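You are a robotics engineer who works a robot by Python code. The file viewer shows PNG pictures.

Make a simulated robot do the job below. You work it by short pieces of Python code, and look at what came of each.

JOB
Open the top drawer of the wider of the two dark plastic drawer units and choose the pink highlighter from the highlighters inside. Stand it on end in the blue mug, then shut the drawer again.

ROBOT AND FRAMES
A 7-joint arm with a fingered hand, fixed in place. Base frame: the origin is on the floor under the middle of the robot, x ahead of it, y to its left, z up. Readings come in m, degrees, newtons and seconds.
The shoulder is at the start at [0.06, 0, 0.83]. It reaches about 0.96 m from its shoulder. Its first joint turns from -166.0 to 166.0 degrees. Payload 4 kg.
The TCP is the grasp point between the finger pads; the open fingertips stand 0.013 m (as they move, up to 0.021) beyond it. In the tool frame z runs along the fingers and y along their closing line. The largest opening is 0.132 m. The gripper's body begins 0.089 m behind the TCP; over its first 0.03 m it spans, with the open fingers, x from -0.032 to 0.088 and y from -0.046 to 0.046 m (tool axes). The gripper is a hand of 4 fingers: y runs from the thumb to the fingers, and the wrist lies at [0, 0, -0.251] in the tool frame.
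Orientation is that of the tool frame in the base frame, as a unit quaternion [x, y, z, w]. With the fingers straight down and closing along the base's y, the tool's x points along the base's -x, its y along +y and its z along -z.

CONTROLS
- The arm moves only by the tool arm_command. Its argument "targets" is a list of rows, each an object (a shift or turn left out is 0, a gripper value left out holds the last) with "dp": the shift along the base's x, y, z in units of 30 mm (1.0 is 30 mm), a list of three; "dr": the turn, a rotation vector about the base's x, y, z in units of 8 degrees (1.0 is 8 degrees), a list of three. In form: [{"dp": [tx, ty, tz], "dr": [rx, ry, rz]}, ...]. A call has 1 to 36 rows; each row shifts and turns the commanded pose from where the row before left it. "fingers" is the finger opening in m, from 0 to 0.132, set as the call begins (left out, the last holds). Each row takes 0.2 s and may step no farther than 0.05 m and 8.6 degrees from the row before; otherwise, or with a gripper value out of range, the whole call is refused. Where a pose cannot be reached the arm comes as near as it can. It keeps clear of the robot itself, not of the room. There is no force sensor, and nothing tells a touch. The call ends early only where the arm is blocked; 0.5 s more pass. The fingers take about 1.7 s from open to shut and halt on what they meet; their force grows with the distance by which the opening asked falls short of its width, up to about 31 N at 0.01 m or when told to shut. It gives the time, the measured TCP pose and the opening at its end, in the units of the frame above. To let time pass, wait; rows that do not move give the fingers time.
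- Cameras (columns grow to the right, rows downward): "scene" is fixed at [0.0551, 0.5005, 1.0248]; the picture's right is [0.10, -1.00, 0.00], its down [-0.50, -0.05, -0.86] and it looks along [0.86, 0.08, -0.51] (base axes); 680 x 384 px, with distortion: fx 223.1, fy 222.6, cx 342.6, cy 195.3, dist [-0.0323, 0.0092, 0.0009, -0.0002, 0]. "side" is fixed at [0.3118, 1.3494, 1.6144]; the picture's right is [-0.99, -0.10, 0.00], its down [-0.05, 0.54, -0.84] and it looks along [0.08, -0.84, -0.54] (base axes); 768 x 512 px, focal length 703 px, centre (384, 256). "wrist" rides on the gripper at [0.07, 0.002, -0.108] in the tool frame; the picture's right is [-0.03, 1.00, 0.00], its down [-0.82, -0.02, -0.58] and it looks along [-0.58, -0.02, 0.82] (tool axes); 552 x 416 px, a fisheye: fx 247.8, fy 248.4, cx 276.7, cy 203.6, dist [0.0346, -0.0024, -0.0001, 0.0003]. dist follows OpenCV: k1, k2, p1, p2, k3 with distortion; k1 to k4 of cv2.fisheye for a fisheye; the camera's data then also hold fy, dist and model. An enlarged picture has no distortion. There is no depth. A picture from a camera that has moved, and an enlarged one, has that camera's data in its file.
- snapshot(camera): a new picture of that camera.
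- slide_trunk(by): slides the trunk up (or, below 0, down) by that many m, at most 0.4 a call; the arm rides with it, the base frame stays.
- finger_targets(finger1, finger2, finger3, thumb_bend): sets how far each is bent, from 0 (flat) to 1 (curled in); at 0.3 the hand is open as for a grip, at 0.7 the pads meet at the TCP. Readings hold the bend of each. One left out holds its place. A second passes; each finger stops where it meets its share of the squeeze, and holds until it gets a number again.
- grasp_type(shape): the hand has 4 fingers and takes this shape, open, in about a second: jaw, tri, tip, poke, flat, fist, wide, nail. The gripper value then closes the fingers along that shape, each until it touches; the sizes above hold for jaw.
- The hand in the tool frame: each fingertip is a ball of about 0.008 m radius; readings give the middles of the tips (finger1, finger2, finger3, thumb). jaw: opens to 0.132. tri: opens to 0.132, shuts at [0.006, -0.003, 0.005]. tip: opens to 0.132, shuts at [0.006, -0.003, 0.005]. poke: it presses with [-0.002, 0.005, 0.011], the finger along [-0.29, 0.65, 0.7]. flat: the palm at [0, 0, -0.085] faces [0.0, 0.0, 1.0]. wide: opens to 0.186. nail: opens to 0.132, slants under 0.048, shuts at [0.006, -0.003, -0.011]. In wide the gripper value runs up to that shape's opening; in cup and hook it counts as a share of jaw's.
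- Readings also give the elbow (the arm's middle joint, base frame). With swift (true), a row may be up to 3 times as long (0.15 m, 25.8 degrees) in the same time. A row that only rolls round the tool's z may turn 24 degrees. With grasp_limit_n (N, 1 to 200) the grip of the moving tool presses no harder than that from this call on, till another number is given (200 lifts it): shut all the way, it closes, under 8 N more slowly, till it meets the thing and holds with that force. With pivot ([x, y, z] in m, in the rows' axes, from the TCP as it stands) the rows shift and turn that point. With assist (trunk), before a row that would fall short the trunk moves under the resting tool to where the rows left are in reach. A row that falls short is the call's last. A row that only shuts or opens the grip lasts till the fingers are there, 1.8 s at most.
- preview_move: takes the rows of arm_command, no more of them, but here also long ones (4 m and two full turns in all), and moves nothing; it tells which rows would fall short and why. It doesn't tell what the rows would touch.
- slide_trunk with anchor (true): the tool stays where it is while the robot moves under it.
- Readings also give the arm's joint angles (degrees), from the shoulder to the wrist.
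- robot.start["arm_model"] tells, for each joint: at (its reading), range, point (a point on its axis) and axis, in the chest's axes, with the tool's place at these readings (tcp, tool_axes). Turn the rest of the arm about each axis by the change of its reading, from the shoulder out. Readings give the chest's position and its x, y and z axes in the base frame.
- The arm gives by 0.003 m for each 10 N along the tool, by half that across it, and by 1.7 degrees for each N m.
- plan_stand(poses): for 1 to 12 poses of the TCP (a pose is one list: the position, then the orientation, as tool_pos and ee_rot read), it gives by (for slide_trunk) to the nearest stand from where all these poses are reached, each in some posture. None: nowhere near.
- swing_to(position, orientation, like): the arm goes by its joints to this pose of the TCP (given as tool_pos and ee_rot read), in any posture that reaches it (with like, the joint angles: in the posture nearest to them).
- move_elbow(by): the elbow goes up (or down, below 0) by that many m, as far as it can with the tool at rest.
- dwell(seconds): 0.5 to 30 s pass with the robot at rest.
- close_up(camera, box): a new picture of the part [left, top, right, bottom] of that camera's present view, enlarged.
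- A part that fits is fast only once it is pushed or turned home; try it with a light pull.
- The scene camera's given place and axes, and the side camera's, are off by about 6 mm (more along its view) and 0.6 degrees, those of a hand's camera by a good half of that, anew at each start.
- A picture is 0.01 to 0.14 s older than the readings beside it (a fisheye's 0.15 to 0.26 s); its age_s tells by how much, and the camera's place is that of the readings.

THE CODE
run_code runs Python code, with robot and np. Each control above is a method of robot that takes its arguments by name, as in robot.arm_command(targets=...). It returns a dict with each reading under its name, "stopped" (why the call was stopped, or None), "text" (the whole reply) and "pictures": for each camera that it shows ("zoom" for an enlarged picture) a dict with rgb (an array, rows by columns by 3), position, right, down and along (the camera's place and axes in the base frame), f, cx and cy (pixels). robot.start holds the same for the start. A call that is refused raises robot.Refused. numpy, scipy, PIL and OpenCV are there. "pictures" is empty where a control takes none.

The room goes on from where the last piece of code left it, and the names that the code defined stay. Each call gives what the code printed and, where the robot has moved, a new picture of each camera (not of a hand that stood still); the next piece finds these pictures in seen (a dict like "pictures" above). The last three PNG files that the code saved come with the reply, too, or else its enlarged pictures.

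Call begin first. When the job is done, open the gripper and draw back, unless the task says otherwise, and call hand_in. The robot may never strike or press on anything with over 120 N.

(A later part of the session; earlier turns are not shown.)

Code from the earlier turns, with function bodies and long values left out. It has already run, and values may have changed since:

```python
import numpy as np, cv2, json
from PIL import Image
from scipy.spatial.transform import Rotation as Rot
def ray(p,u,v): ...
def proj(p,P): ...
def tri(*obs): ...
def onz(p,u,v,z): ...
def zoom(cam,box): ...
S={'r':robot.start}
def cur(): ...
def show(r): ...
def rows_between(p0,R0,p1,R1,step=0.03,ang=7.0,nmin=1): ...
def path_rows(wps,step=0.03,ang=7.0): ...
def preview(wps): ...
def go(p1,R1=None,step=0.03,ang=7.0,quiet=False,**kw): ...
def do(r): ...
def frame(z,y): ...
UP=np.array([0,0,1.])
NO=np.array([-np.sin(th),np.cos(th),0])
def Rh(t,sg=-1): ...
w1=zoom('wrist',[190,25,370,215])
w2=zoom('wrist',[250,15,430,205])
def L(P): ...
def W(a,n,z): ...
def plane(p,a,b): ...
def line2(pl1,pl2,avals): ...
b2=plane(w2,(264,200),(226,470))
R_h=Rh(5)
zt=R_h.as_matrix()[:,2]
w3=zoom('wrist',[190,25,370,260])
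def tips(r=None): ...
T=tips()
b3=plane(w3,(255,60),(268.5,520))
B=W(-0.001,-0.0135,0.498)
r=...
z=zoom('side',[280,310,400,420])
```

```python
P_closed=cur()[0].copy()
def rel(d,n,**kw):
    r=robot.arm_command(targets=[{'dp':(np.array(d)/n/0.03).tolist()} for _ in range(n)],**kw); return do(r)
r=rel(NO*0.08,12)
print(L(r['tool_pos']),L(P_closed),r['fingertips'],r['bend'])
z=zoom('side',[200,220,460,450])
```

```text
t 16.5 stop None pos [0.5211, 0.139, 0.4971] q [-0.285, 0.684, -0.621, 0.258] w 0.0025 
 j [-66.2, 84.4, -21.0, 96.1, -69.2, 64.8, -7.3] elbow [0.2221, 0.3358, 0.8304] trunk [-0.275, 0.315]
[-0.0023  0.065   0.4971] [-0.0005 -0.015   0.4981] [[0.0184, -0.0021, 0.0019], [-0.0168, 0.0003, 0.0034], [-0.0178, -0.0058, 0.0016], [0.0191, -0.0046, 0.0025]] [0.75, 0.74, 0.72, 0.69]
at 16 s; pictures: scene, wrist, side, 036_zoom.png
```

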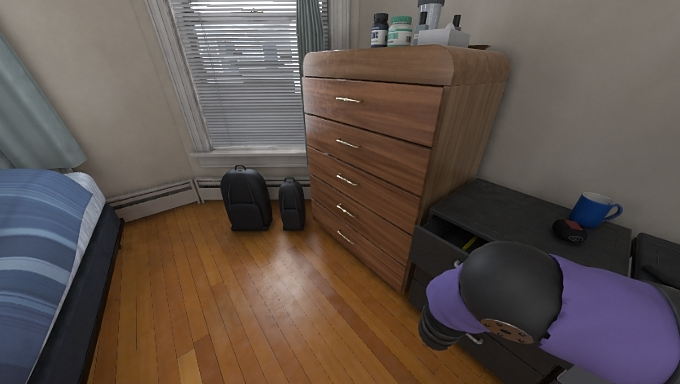

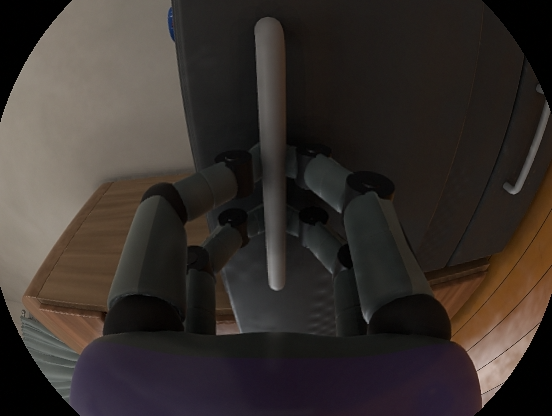

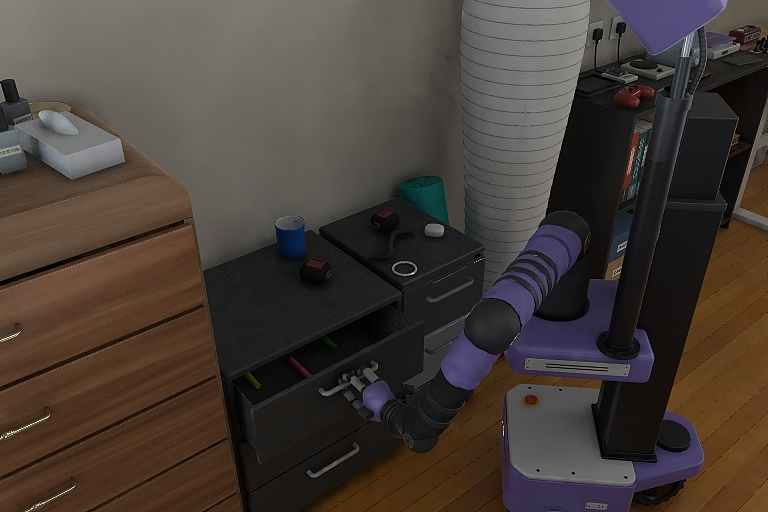

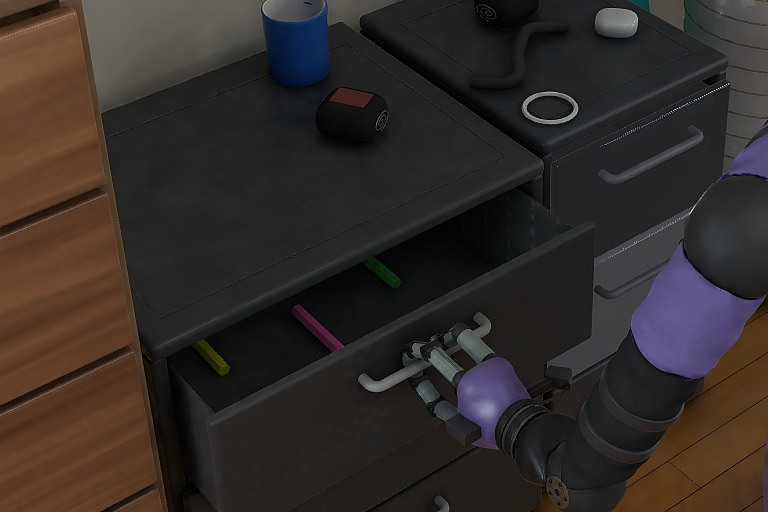

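```python
for d,n in ((0.08,12),(0.03,6),(0.02,4),(0.02,4)):
    p0=cur()[0]
    r=rel(NO*d,n)
    print(L(r['tool_pos']),r['bend'])
    if r['stopped'] or (cur()[0]-p0)@NO<d-0.004 or r['grip_width']>0.006: print('lag'); break
z=zoom('side',[200,220,460,470])
```

```text
t 19.2 stop None pos [0.4667, 0.1963, 0.4976] q [-0.286, 0.681, -0.623, 0.259] w 0.0022 
 j [-71.7, 83.3, -15.7, 93.6, -62.8, 72.0, -10.2] elbow [0.187, 0.3461, 0.8354] trunk [-0.275, 0.315]
[-0.0013  0.144   0.4976] [0.75, 0.74, 0.72, 0.69]
t 20.8 stop None pos [0.445, 0.2168, 0.4975] q [-0.286, 0.681, -0.623, 0.259] w 0.0022 
 j [-73.8, 83.2, -13.8, 91.8, -60.5, 75.0, -11.4] elbow [0.1736, 0.3546, 0.8346] trunk [-0.275, 0.315]
[-0.0026  0.1738  0.4975] [0.75, 0.74, 0.72, 0.69]
t 22.0 stop None pos [0.4306, 0.2334, 0.497] q [-0.285, 0.681, -0.623, 0.259] w 0.0022 
 j [-75.0, 83.2, -12.6, 90.4, -59.1, 77.0, -12.2] elbow [0.1634, 0.3584, 0.8353] trunk [-0.275, 0.315]
[-0.0013  0.1957  0.497 ] [0.75, 0.74, 0.72, 0.69]
t 23.1 stop None pos [0.4169, 0.2474, 0.4967] q [-0.284, 0.682, -0.623, 0.257] w 0.0021 
 j [-76.2, 83.2, -11.5, 88.7, -57.6, 79.1, -13.2] elbow [0.1549, 0.3582, 0.8359] trunk [-0.275, 0.315]
[-0.0014  0.2153  0.4967] [0.75, 0.74, 0.72, 0.69]
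at 23 s; pictures: scene, wrist, side, 042_zoom.png
```

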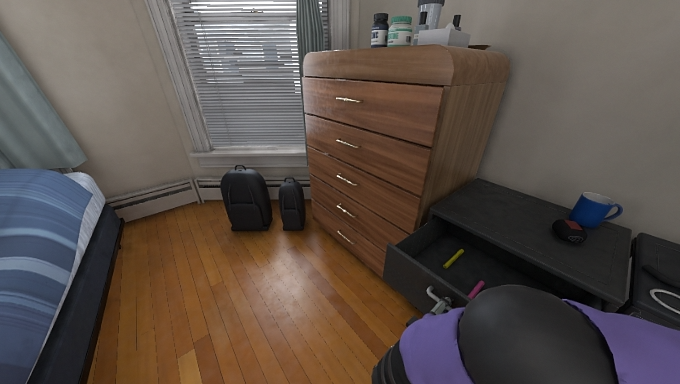

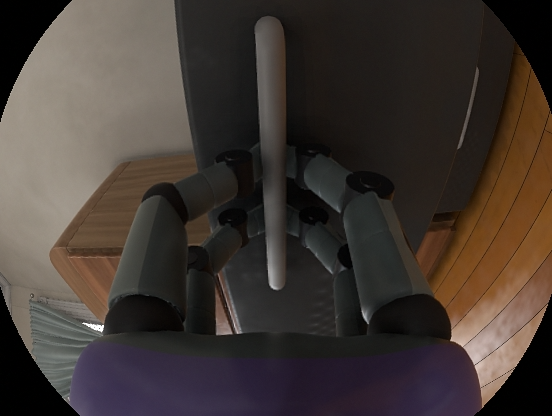

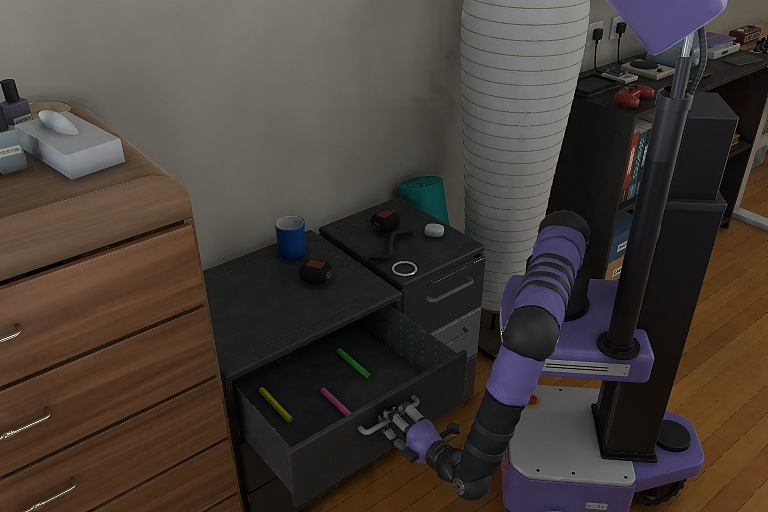

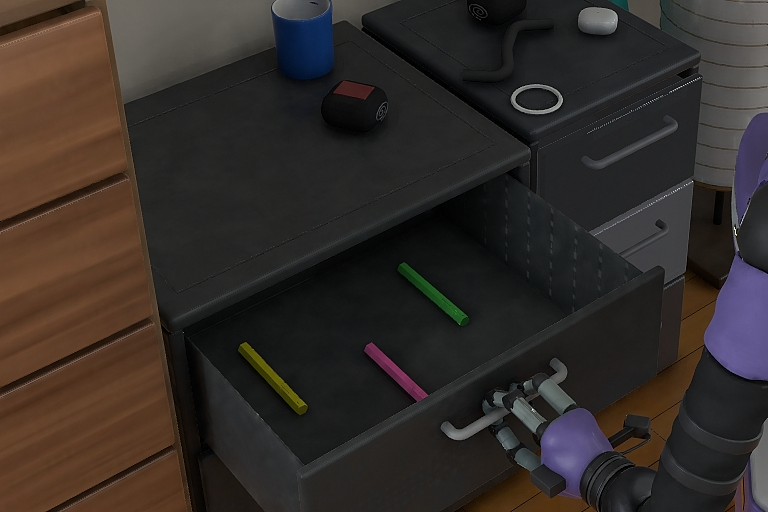

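```python
P_open=cur()[0].copy()
r=do(robot.arm_command(targets=[{'dp':[0,0,0]}],fingers=0.05))
r=rel(NO*0.05,5)
p,R=cur()
preview([(p+UP*0.15,Rh(30)),(W(0,0.12,0.70),Rh(90))])
```

```text
t 24.8 stop None pos [0.4182, 0.2513, 0.498] q [-0.279, 0.683, -0.624, 0.257] w 0.056 
 j [-76.0, 83.4, -11.4, 87.5, -57.2, 79.8, -13.8] elbow [0.1553, 0.3573, 0.8369] trunk [-0.275, 0.315]
t 26.3 stop None pos [0.3835, 0.2846, 0.4992] q [-0.28, 0.684, -0.623, 0.255] w 0.0489 
 j [-78.9, 83.9, -8.9, 82.9, -54.1, 84.9, -15.9] elbow [0.136, 0.3618, 0.8309] trunk [-0.275, 0.315]
every row is in reach
fingertips at the last pose, as now bent (base frame): [[0.446, 0.193, 0.694], [0.472, 0.218, 0.693], [0.519, 0.17, 0.693], [0.492, 0.145, 0.693]]
at 26 s; pictures: scene, wrist, side
```

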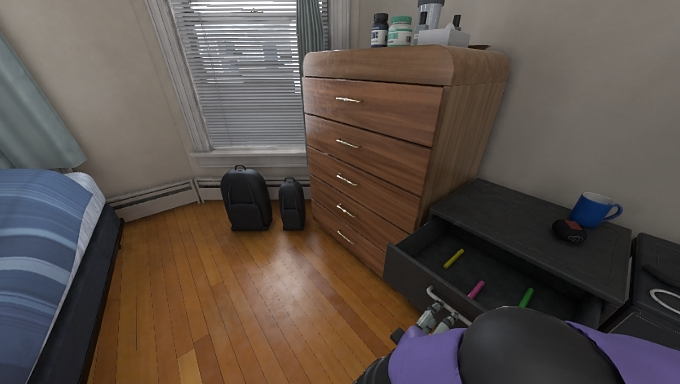

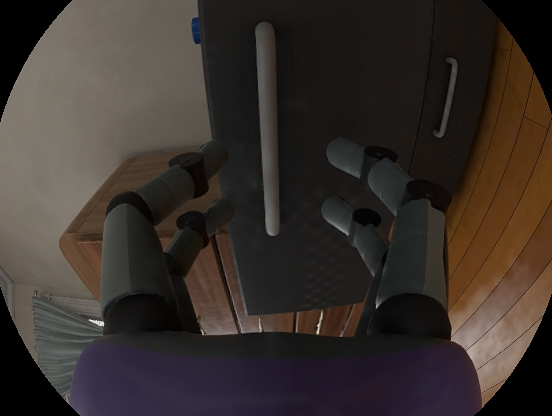

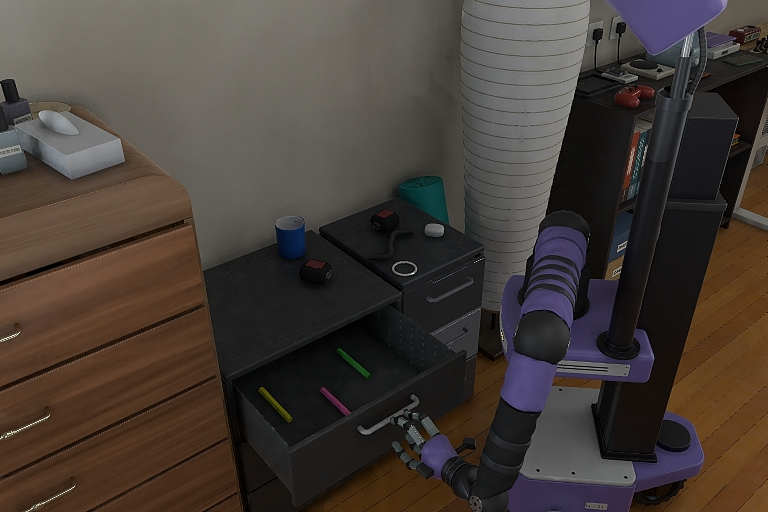

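```python
p,R=cur()
r=go(p+UP*0.17,Rh(30))
r=go(W(0,0.13,0.72),Rh(90))
# camera toward the drawer front (tool x = NO)
Rg=frame(-UP,np.cross(-UP,NO)); print(Rg.as_matrix())
preview([(W(0,0.13,0.66),Rg)])
r=go(W(0,0.10,0.62),Rg,fingers=0.10)
```

```text
t 28.1 stop None pos [0.3818, 0.2846, 0.6669] q [-0.323, 0.802, -0.465, 0.189] w 0.0487 
 j [-71.8, 44.5, -3.9, 107.7, -53.0, 72.5, -27.4] elbow [0.1536, 0.2714, 1.0668] trunk [-0.275, 0.315]
t 30.4 stop None pos [0.4793, 0.1888, 0.722] q [-0.378, 0.926, 0.001, -0.001] w 0.0487 
 j [-13.8, 23.8, 13.1, 106.2, -6.5, 50.9, -104.3] elbow [0.2348, 0.0486, 1.1558] trunk [-0.275, 0.315]
[[-0.6972  0.7169  0.    ]
 [ 0.7169  0.6972  0.    ]
 [ 0.      0.     -1.    ]]
every row is in reach
fingertips at the last pose, as now bent (base frame): [[0.488, 0.223, 0.654], [0.513, 0.197, 0.653], [0.465, 0.151, 0.653], [0.441, 0.177, 0.653]]
t 33.5 stop None pos [0.4963, 0.1631, 0.6208] q [0.39, 0.921, 0.001, 0.001] w 0.0985 
 j [-28.0, 34.5, -9.5, 109.2, 8.9, 36.8, -31.1] elbow [0.2698, 0.1059, 1.1145] trunk [-0.275, 0.315]
at 34 s; pictures: scene, wrist, side
```

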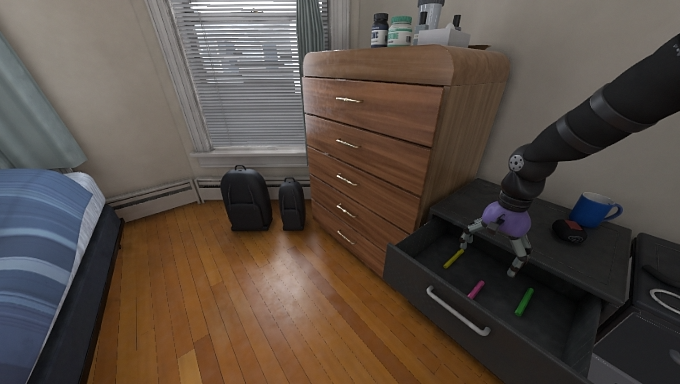

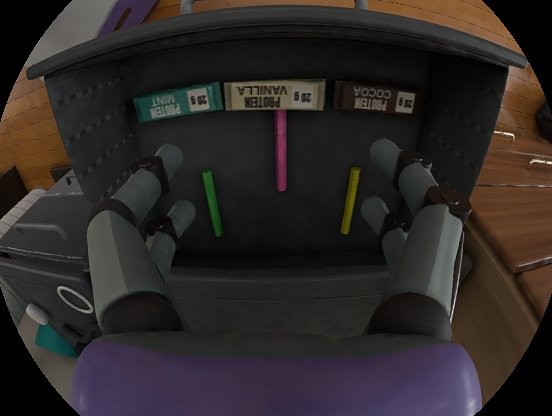

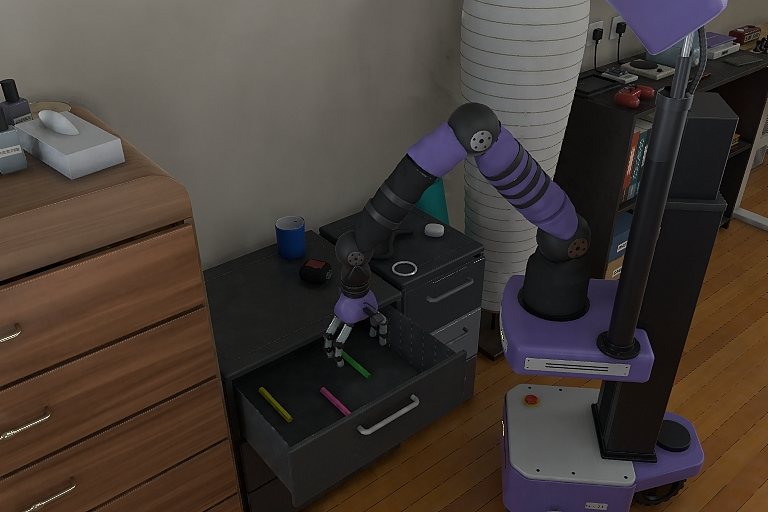

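```python
a1=zoom('wrist',[200,60,360,220])
s1=zoom('side',[300,350,400,440])
r=go(W(0.07,0.04,0.62),Rg)
wv=robot.snapshot(camera='wrist')['pictures']['wrist']
c=proj(wv,W(0,0.08,0.40))[0]; print(c)
a2=zoom('wrist',[int(c[0]-80),max(0,int(c[1]-80)),int(c[0]+80),int(c[1]+80)])
```

```text
t 34.8 stop None pos [0.591, 0.1731, 0.6185] q [0.389, 0.921, 0.0, 0.001] w 0.0985 
 j [-23.7, 45.5, -8.7, 87.0, 8.3, 48.1, -32.2] elbow [0.3271, 0.1112, 1.0647] trunk [-0.275, 0.315]
[219.3045  74.3793]
at 35 s; pictures: scene, wrist, side, 053_zoom.png, 054_zoom.png, 057_zoom.png
```

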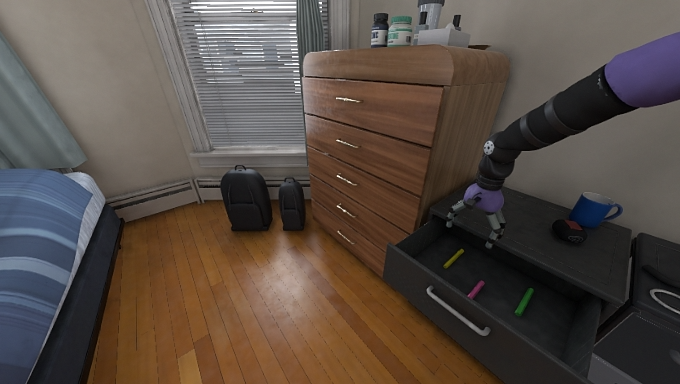

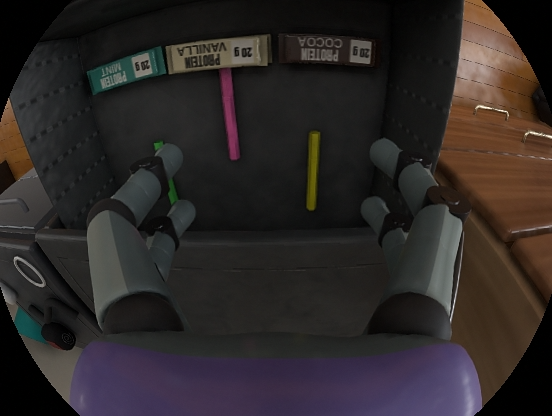

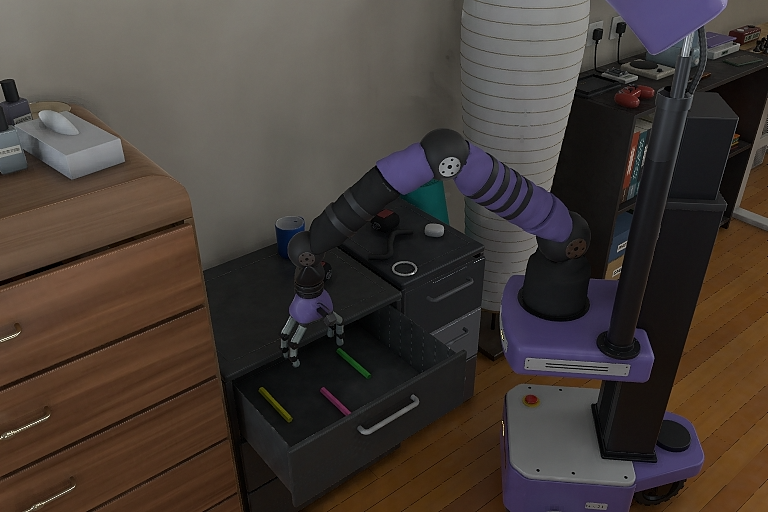

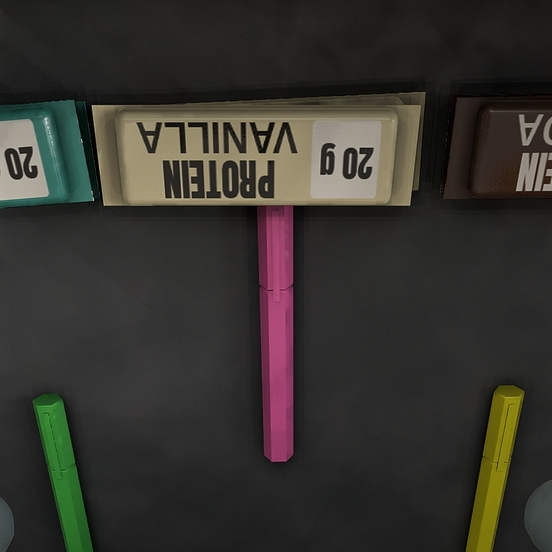

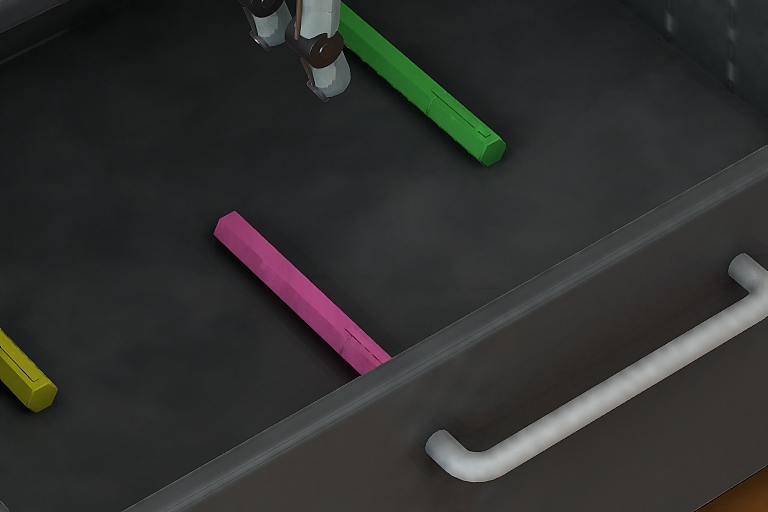

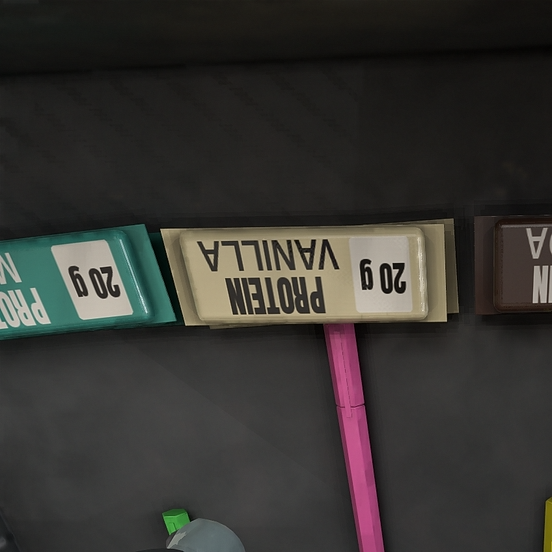

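```python
a3=zoom('wrist',[170,30,330,220])
print('seam',[ (L(t[0]),t[1]) for t in [tri((a1,276,287),(a2,351,406))]])
for nm,u1,u2 in (('barTL',(93,105),(162,229)),('barTR',(420,106),(443,224)),('barBL',(104,206),(185,325)),('barBR',(411,206),(446,322)),('lab',(313,198),(355,313)),('low',(425,92),(453,219))):
    t=tri((a1,*u1),(a2,*u2)); print(nm,L(t[0]),t[1])
```

```text
seam [(array([0.0028, 0.0445, 0.3719]), [0.0001, 0.0001])]
barTL [-0.0706  0.1276  0.3903] [0.0008, 0.0008]
barTR [0.0615 0.1251 0.3961] [0.0002, 0.0002]
barBL [-0.0719  0.0887  0.3911] [0.0006, 0.0006]
barBR [0.0612 0.0866 0.3957] [0.0, 0.0]
lab [0.0181 0.0926 0.4049] [0.0008, 0.0008]
low [0.066  0.1279 0.3798] [0.0, 0.0]
at 35 s; pictures: 059_zoom.png
```

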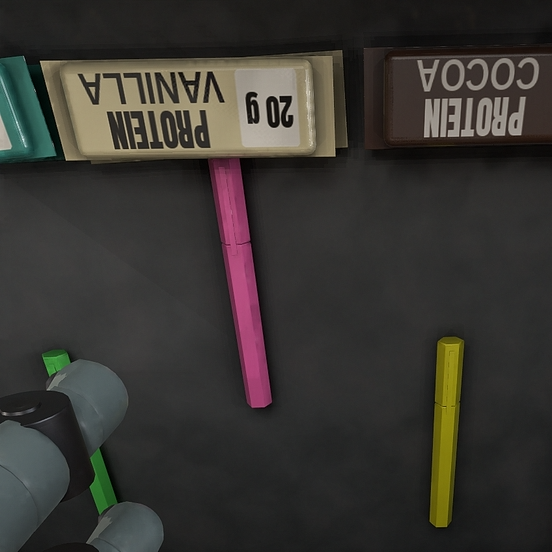

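```python
def T_(*o):
    t=tri(*o); return L(t[0]),t[1]
print('tail',T_((a1,278,461),(a3,260,407)), T_((a1,278,461),(a3,260,407),(s1,225,222)))
print('seam',T_((a1,276,287),(a3,235,244)), T_((a1,276,287),(a3,235,244),(s1,351,345)))
print('ycap',T_((a1,509,391),(a3,450,342)), T_((a1,509,391),(a3,450,342),(s1,42,398)))
print('gcap',T_((a1,47,400),(a3,55,355)), T_((a1,47,400),(a3,55,355),(s1,493,151)))
for z_ in (0.375,0.385,0.395):
    print(z_,'yellow len',np.linalg.norm(onz(a3,450,342,z_)-onz(a3,439,526,z_)),'ycap-seam',np.linalg.norm(onz(a3,450,342,z_)-onz(a3,447,404,z_)),'pink seam-tail',np.linalg.norm(onz(a1,276,287,z_)-onz(a1,278,461,z_)),'w',np.linalg.norm(onz(a1,260,300,z_)-onz(a1,294,300,z_)),L(onz(a1,278,461,z_)),L(onz(a1,276,287,z_)))
print('top edge',[L(onz(wv,u,v,0.57)) for u,v in ((275,232),(275,240),(275,267))])
```

```text
tail (array([ 0.0026, -0.0579,  0.3683]), [0.0007, 0.0007]) (array([ 0.0017, -0.0492,  0.3797]), [0.0019, 0.0045, 0.006])
seam (array([0.0026, 0.045 , 0.3741]), [0.0002, 0.0002]) (array([0.0012, 0.0475, 0.3779]), [0.0018, 0.0028, 0.0045])
ycap (array([ 0.1268, -0.0156,  0.371 ]), [0.0006, 0.0006]) (array([ 0.1219, -0.0078,  0.3827]), [0.0019, 0.0045, 0.0061])
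gcap (array([-0.1253, -0.0197,  0.3623]), [0.0008, 0.0008]) (array([-0.1246, -0.0164,  0.3689]), [0.0021, 0.0028, 0.0044])
0.375 yellow len 0.14128340313002088 ycap-seam 0.04136629062413017 pink seam-tail 0.0999352290236031 w 0.01663520363566372 [ 0.0021 -0.0544  0.375 ] [0.0028 0.0456 0.375 ]
0.385 yellow len 0.1373237051641122 ycap-seam 0.04016391415188522 pink seam-tail 0.09710741475294256 w 0.01627882059609971 [ 0.002 -0.048  0.385] [0.0027 0.0491 0.385 ]
0.395 yellow len 0.13315138001537952 ycap-seam 0.03889113009414869 pink seam-tail 0.09427666731487704 w 0.015640012787718514 [ 0.002  -0.0417  0.395 ] [0.0026 0.0526 0.395 ]
top edge [array([ 0.0686, -0.0309,  0.57  ]), array([ 0.0683, -0.0402,  0.57  ]), array([ 0.0672, -0.0764,  0.57  ])]
at 35 s; pictures: none, as the robot has not moved
```

```python
r=go(W(0.002,0.06,0.62),Rg)
ims=[]
for sh in ('tri','nail','jaw'):
    r=robot.grasp_type(shape=sh); S['r']=r
    r=robot.arm_command(targets=[{'dp':[0,0,0]}],fingers=0.016); S['r']=r
    print(sh,r['grip_width'],r['fingertips'],r['bend'])
    ims.append(np.hstack([robot.snapshot(camera='wrist')['pictures']['wrist']['rgb'],cv2.resize(zoom('side',[290,270,400,390])['rgb'],(624,416))]))
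Image.fromarray(np.vstack(ims)).save('shapes.png')
```

```text
t 35.9 stop None pos [0.5293, 0.1395, 0.6201] q [0.388, 0.922, 0.002, 0.002] w 0.0985 
 j [-24.0, 36.8, -9.9, 104.5, 9.4, 39.2, -35.5] elbow [0.2912, 0.0944, 1.1049] trunk [-0.275, 0.315]
tri 0.0151 [[0.0176, 0.015, 0.0055], [-0.0178, 0.0148, 0.0048], [-0.0169, -0.0151, 0.0042], [0.0184, -0.0158, 0.0053]] [0.66, 0.66, 0.65, 0.65]
nail 0.0161 [[0.0186, 0.0146, -0.0105], [-0.0175, 0.0158, -0.0111], [-0.0178, -0.0163, -0.0111], [0.0187, -0.0157, -0.011]] [0.71, 0.71, 0.71, 0.55]
jaw 0.0167 [[0.0181, 0.0099, 0.0027], [-0.0176, 0.0107, 0.0028], [-0.0173, -0.0098, 0.0035], [0.0192, -0.0139, 0.0034]] [0.7, 0.7, 0.7, 0.65]
at 47 s; pictures: scene, wrist, side, shapes.png
```

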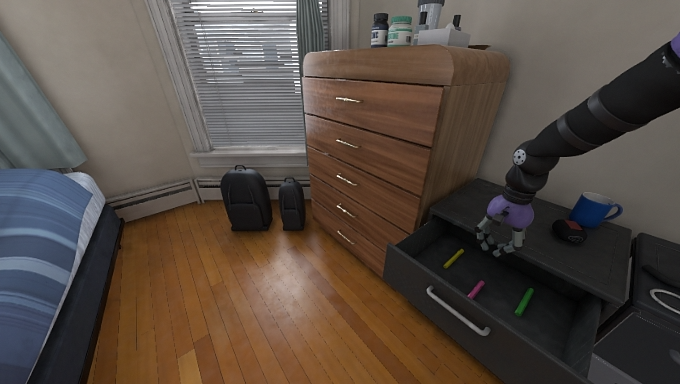

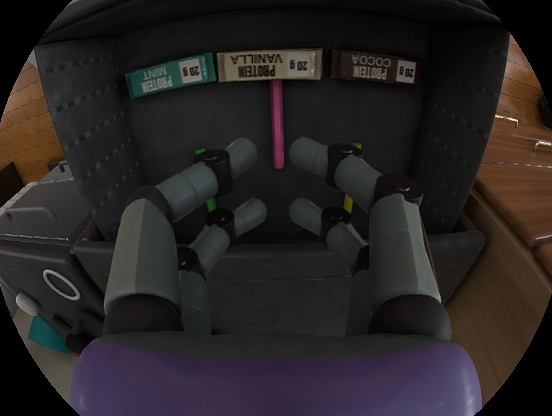

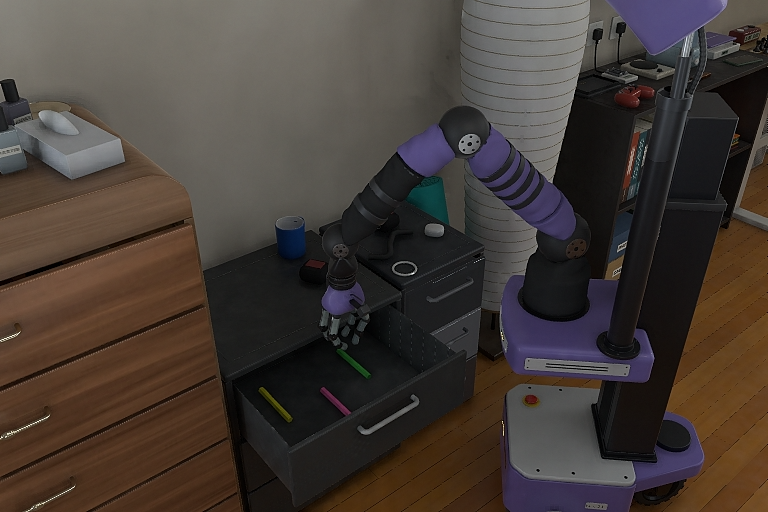

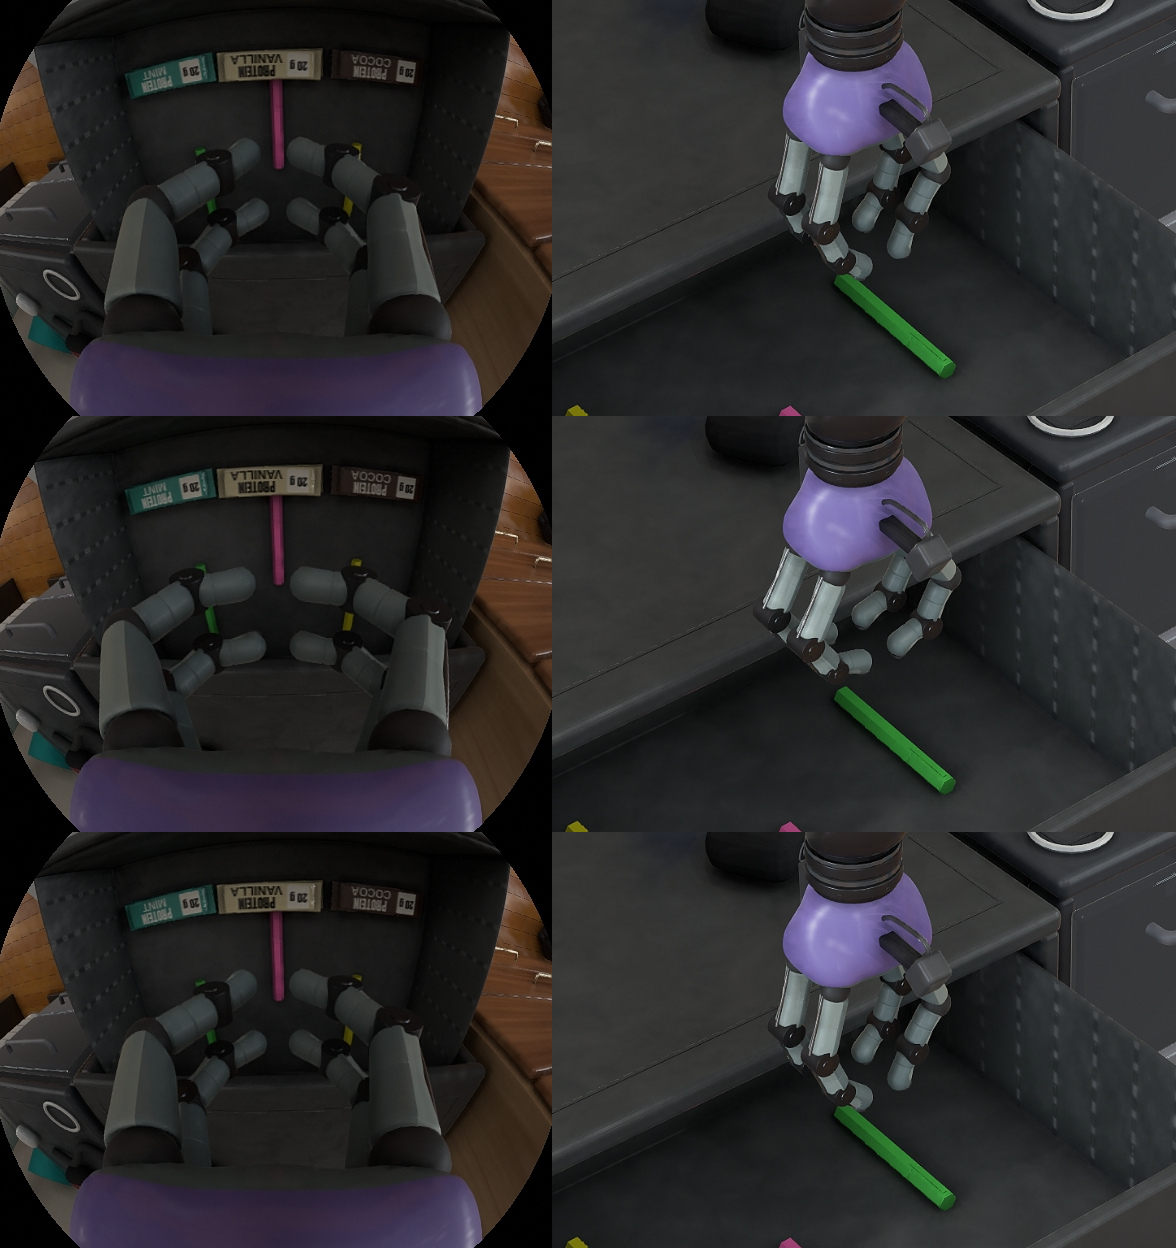

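```python
r=go(W(0.002,0.05,0.52),Rg,fingers=0.04,step=0.02)
b1_=robot.snapshot(camera='wrist')['pictures']['wrist']
b1z=zoom('wrist',[190,30,370,240])
r=go(W(0.002,0.05,0.44),Rg,step=0.015)
b2z=zoom('wrist',[190,30,370,290])
s2=zoom('side',[290,320,400,440])
print(L(r['tool_pos']),r['fingertips'])
```

```text
t 48.8 stop None pos [0.5327, 0.1294, 0.5211] q [0.39, 0.921, -0.002, -0.002] w 0.0406 
 j [-20.4, 49.0, -6.8, 102.8, 10.7, 29.2, -37.8] elbow [0.3481, 0.0989, 1.0423] trunk [-0.275, 0.315]
t 50.3 stop None pos [0.5359, 0.1324, 0.4391] q [0.389, 0.921, 0.0, -0.001] w 0.0406 
 j [-19.2, 59.8, -4.8, 98.9, 11.1, 21.8, -37.8] elbow [0.3801, 0.108, 0.9822] trunk [-0.275, 0.315]
[0.0038 0.0499 0.4391] [[0.0185, 0.0279, 0.0047], [-0.0184, 0.0277, 0.0057], [-0.018, -0.0286, 0.0047], [0.0183, -0.0283, 0.0048]]
at 50 s; pictures: scene, wrist, side, 076_zoom.png, 078_zoom.png, 079_zoom.png
```

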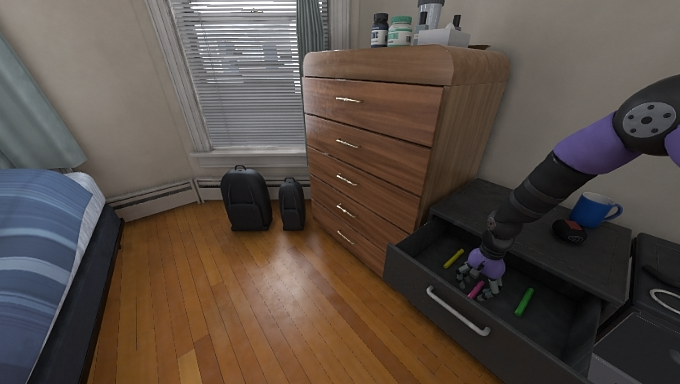

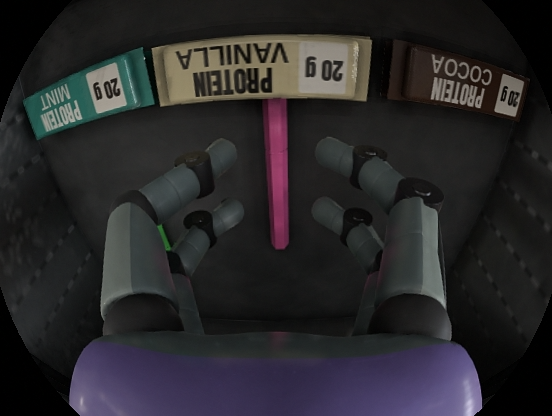

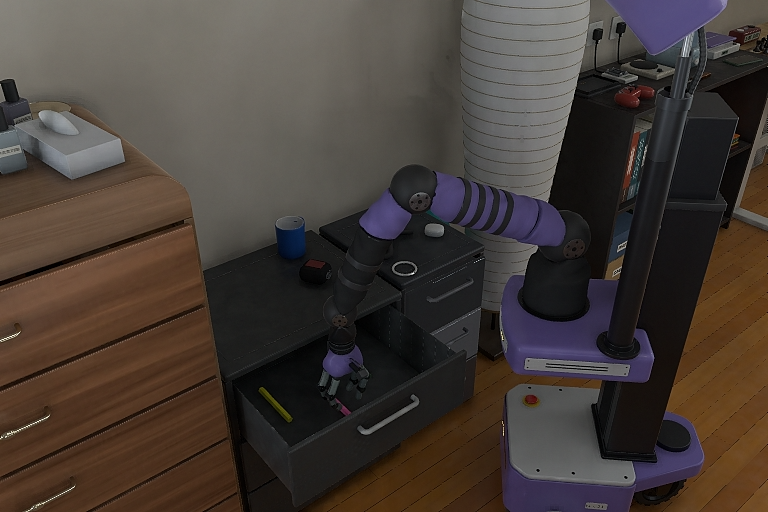

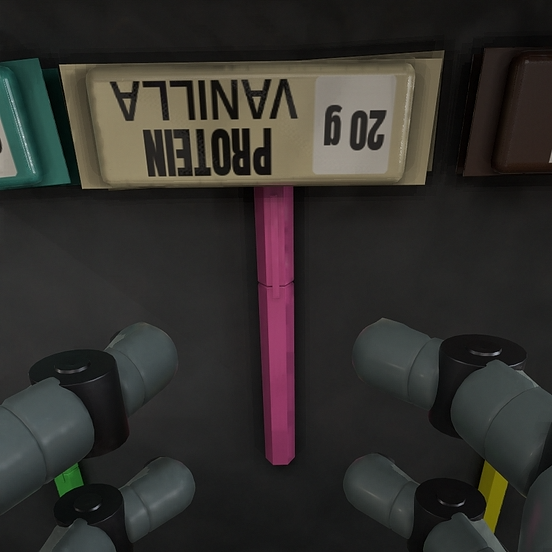

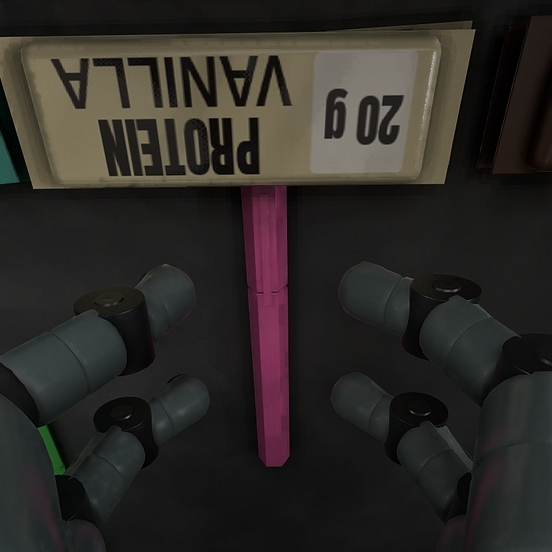

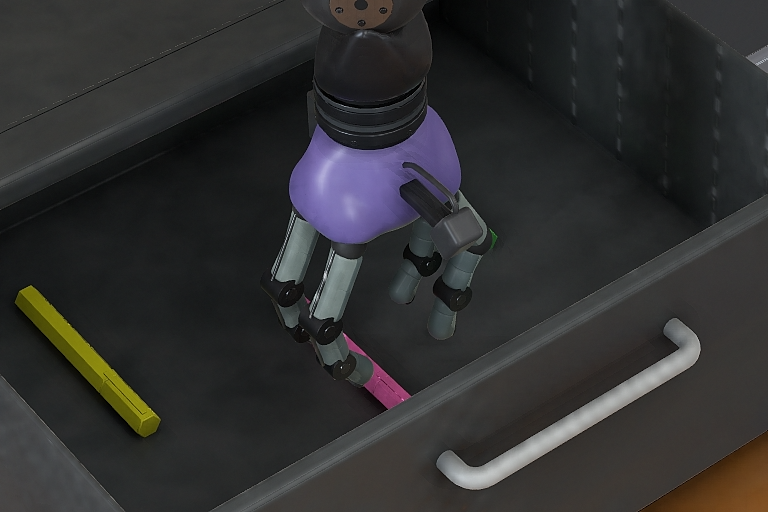

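```python
print('tail',T_((a1,278,461),(a3,260,407),(b1z,281,464),(b2z,273,466)))
print('seam',T_((a1,276,287),(a3,235,244),(b1z,276,286),(b2z,268,292)))
print('barBL',T_((a1,104,206),(a2,185,325),(b1z,82,188),(b2z,34,188)))
print('barBR',T_((a1,411,206),(a2,446,322),(b1z,425,184),(b2z,444,183)))
print('lab',T_((a1,313,198),(a2,355,313),(b1z,314,173),(b2z,311,172)))
# width vs depth
for im,v,(ul,ur) in ((a1,300,(259.5,294)),(b1z,300,(258,295)),(b2z,305,(248,289))):
    g=im['rgb'][v].astype(float); m=(g[:,0]-g[:,1])>18; idx=np.where(m[200:350])[0]+200
    print(idx.min(),idx.max(),[ (z_,round(float(np.linalg.norm(onz(im,idx.min()-.5,v,z_)-onz(im,idx.max()+.5,v,z_))),4)) for z_ in (0.37,0.38,0.39)], L(onz(im,(idx.min()+idx.max())/2,v,0.378)))
print(proj(b2z,tips())); print(proj(s2,tips()))
print('front top inner',[L(onz(s2,u,v,0.54)) for u,v in ((300,466),(700,232))], 'post',L(onz(s2,447,461,0.497)))
```

```text
tail (array([ 0.0042, -0.0526,  0.3788]), [0.0022, 0.0009, 0.0012, 0.0005])
seam (array([0.0035, 0.0459, 0.3785]), [0.0011, 0.0003, 0.0004, 0.0008])
barBL (array([-0.0723,  0.0887,  0.3893]), [0.0005, 0.0008, 0.0005, 0.0005])
barBR (array([0.0613, 0.0873, 0.395 ]), [0.0008, 0.0008, 0.0009, 0.0008])
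lab (array([0.0181, 0.0933, 0.4048]), [0.0005, 0.0014, 0.0006, 0.0007])
259 293 [(0.37, 0.0174), (0.38, 0.017), (0.39, 0.0164)] [0.0027 0.0402 0.378 ]
258 294 [(0.37, 0.0178), (0.38, 0.0171), (0.39, 0.0163)] [0.0038 0.0392 0.378 ]
249 288 [(0.37, 0.0173), (0.38, 0.0163), (0.39, 0.0154)] [0.0043 0.0395 0.378 ]
[[367.4369 295.0004]
 [354.2399 400.9957]
 [178.2985 405.6718]
 [160.2847 300.673 ]]
[[346.4972 358.7456]
 [308.639  322.8792]
 [390.877  278.2894]
 [428.5774 313.818 ]]
front top inner [array([0.1496, 0.2038, 0.54  ]), array([-0.1087,  0.1983,  0.54  ])] post [0.0686 0.2117 0.497 ]
at 50 s; pictures: none, as the robot has not moved
```

```python
r=go(W(0.0035,0.053,0.398),Rg,step=0.007)
print(L(r['tool_pos']),r['fingertips'])
b3z=zoom('wrist',[190,60,370,300])
s3=zoom('scene',[450,260,520,315])
```

```text
t 51.9 stop None pos [0.5323, 0.134, 0.3975] q [0.389, 0.921, 0.0, -0.001] w 0.0406 
 j [-18.9, 65.2, -4.0, 96.4, 11.2, 18.8, -37.6] elbow [0.3915, 0.1092, 0.9517] trunk [-0.275, 0.315]
[0.0023 0.0536 0.3975] [[0.0185, 0.0279, 0.0047], [-0.0184, 0.0277, 0.0057], [-0.018, -0.0286, 0.0047], [0.0183, -0.0283, 0.0048]]
at 52 s; pictures: scene, wrist, side, 082_zoom.png, 083_zoom.png
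```

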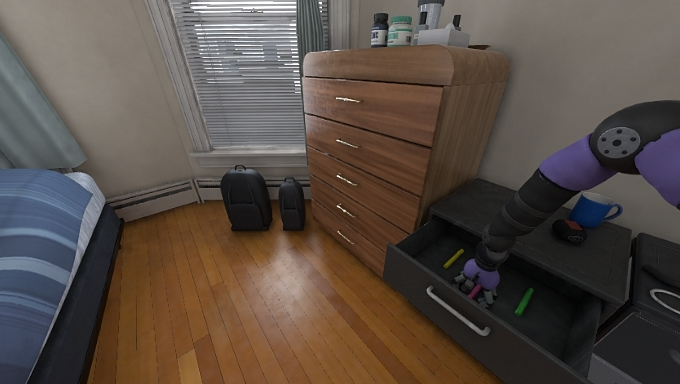

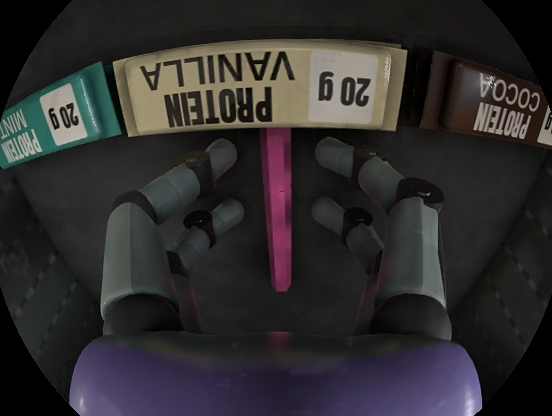

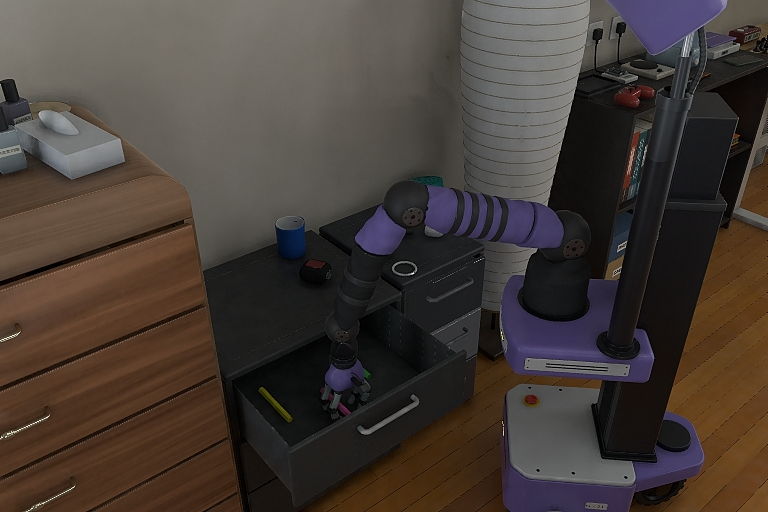

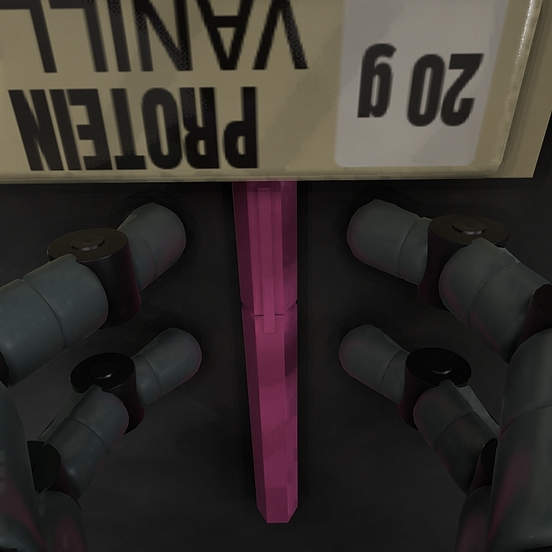

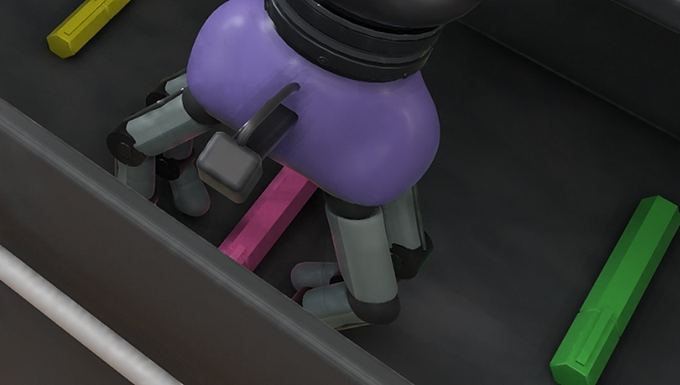

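```python
print('tail',T_((a1,278,461),(a3,260,407),(b1z,281,464),(b2z,273,466),(b3z,278,522)))
print('seam',T_((a1,276,287),(a3,235,244),(b1z,276,286),(b2z,268,292),(b3z,270,315)))
def scale_vs(im0,im1,box=(150,0,540,175)):
    g0=cv2.cvtColor(im0['rgb'],cv2.COLOR_RGB2GRAY);g1=cv2.cvtColor(im1['rgb'],cv2.COLOR_RGB2GRAY)
    m=np.zeros_like(g0);m[box[1]:box[3],box[0]:box[2]]=255
    p0=cv2.goodFeaturesToTrack(g0,80,0.02,6,mask=m)
    p1,st,_=cv2.calcOpticalFlowPyrLK(g0,g1,p0,None,winSize=(25,25),maxLevel=4)
    k=st[:,0]==1
    P0=np.array([onz(im0,u,v,0.405) for u,v in p0[k,0]])
    from scipy.optimize import least_squares
    def res(d):
        q=dict(im1); q['position']=im0['position']+d
        for kk in ('right','down','along'): q[kk]=im0[kk]
        return (proj(q,P0)-p1[k,0]).ravel()
    return least_squares(res,np.zeros(3),loss='soft_l1').x
prev=b3z
for i in range(3):
    r=robot.arm_command(targets=[{'dp':[0,0,-0.1]},{'dp':[0,0,0]}]); S['r']=r
    im=zoom('wrist',[190,60,370,300])
    print(L(r['tool_pos']),r['grip_width'],r['fingertips'],'visual d',scale_vs(prev,im)); prev=im
```

```text
tail (array([ 0.0044, -0.0482,  0.3861]), [0.0025, 0.0023, 0.0009, 0.0017, 0.0022])
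seam (array([0.0037, 0.0479, 0.3862]), [0.0019, 0.0014, 0.0001, 0.001, 0.0019])
[0.0041 0.0534 0.3947] 0.0406 [[0.0185, 0.0279, 0.0047], [-0.0184, 0.0277, 0.0057], [-0.018, -0.0286, 0.0047], [0.0183, -0.0283, 0.0048]] visual d [ 0.      0.0001 -0.0023]
[0.0038 0.0544 0.3943] 0.0404 [[0.0185, 0.0279, 0.0047], [-0.0184, 0.0277, 0.0057], [-0.018, -0.0286, 0.0047], [0.0183, -0.0283, 0.0048]] visual d [ 0.0002  0.0001 -0.0024]
[0.0042 0.0541 0.3938] 0.0412 [[0.0177, 0.027, 0.0051], [-0.0179, 0.0271, 0.0054], [-0.0178, -0.0291, 0.0042], [0.0183, -0.0283, 0.0048]] visual d [ 0.0004  0.0002 -0.0007]
at 53 s; pictures: scene, wrist, side, 086_zoom.png, 088_zoom.png, 090_zoom.png
```

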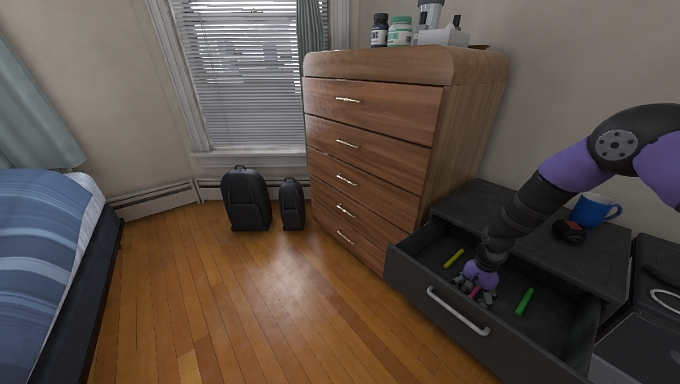

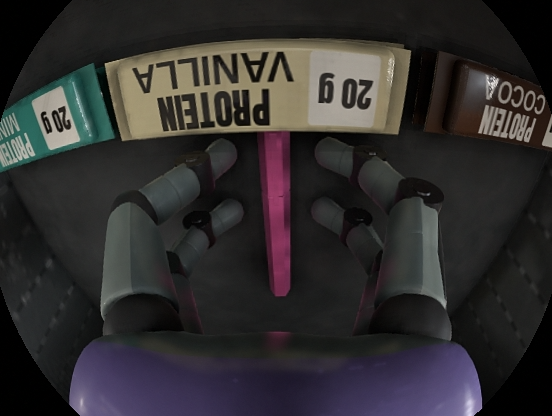

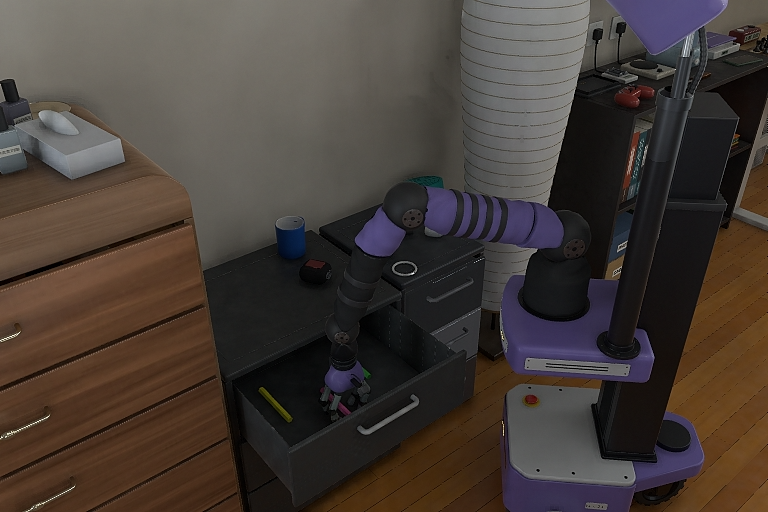

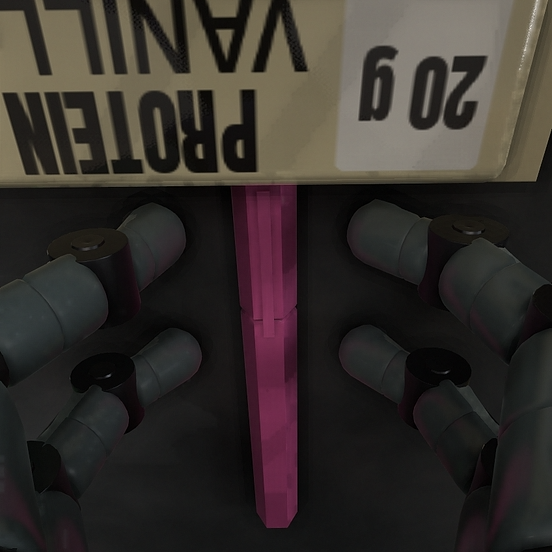

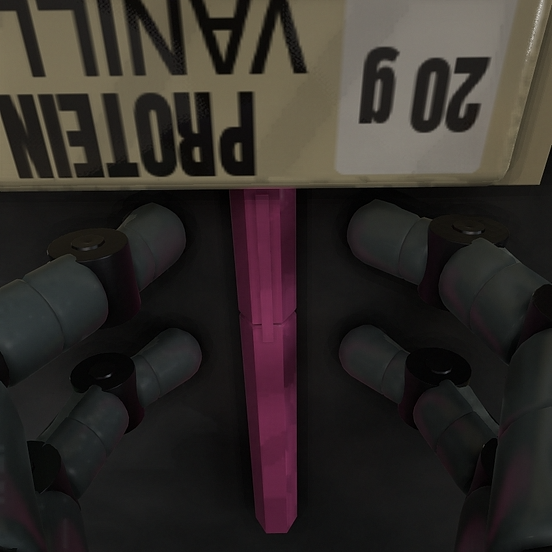

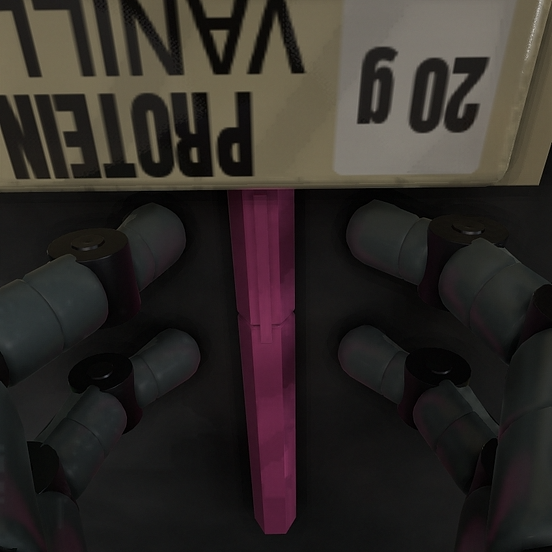

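```python
r=robot.arm_command(targets=[{'dp':[0,0,0.11]},{'dp':[0,0,0]},{'dp':[0,0,0]}]); S['r']=r
im=zoom('wrist',[190,60,370,300]); d=scale_vs(prev,im); print(L(r['tool_pos']),'visual d',d); prev=im
r=robot.arm_command(targets=[{'dp':[0,0,0]}],fingers=0.0,grasp_limit_n=10); S['r']=r
print(r['grip_width'],r['fingertips'])
r=robot.dwell(seconds=1.0); S['r']=r
print(L(r['tool_pos']),r['grip_width'],r['fingertips'],r['bend'])
g1=zoom('wrist',[190,60,370,300])
```

```text
[0.0037 0.054  0.3945] visual d [-0.0004 -0.0004  0.0004]
0.0129 [[0.0178, 0.013, 0.0045], [-0.0177, 0.0132, 0.0049], [-0.018, -0.012, 0.0051], [0.0186, -0.0138, 0.0052]]
[0.0042 0.0531 0.3942] 0.013 [[0.0178, 0.013, 0.0045], [-0.0177, 0.0132, 0.0049], [-0.018, -0.012, 0.0051], [0.0181, -0.0143, 0.0049]] [0.67, 0.67, 0.67, 0.66]
at 57 s; pictures: scene, wrist, side, 093_zoom.png, 096_zoom.png
```

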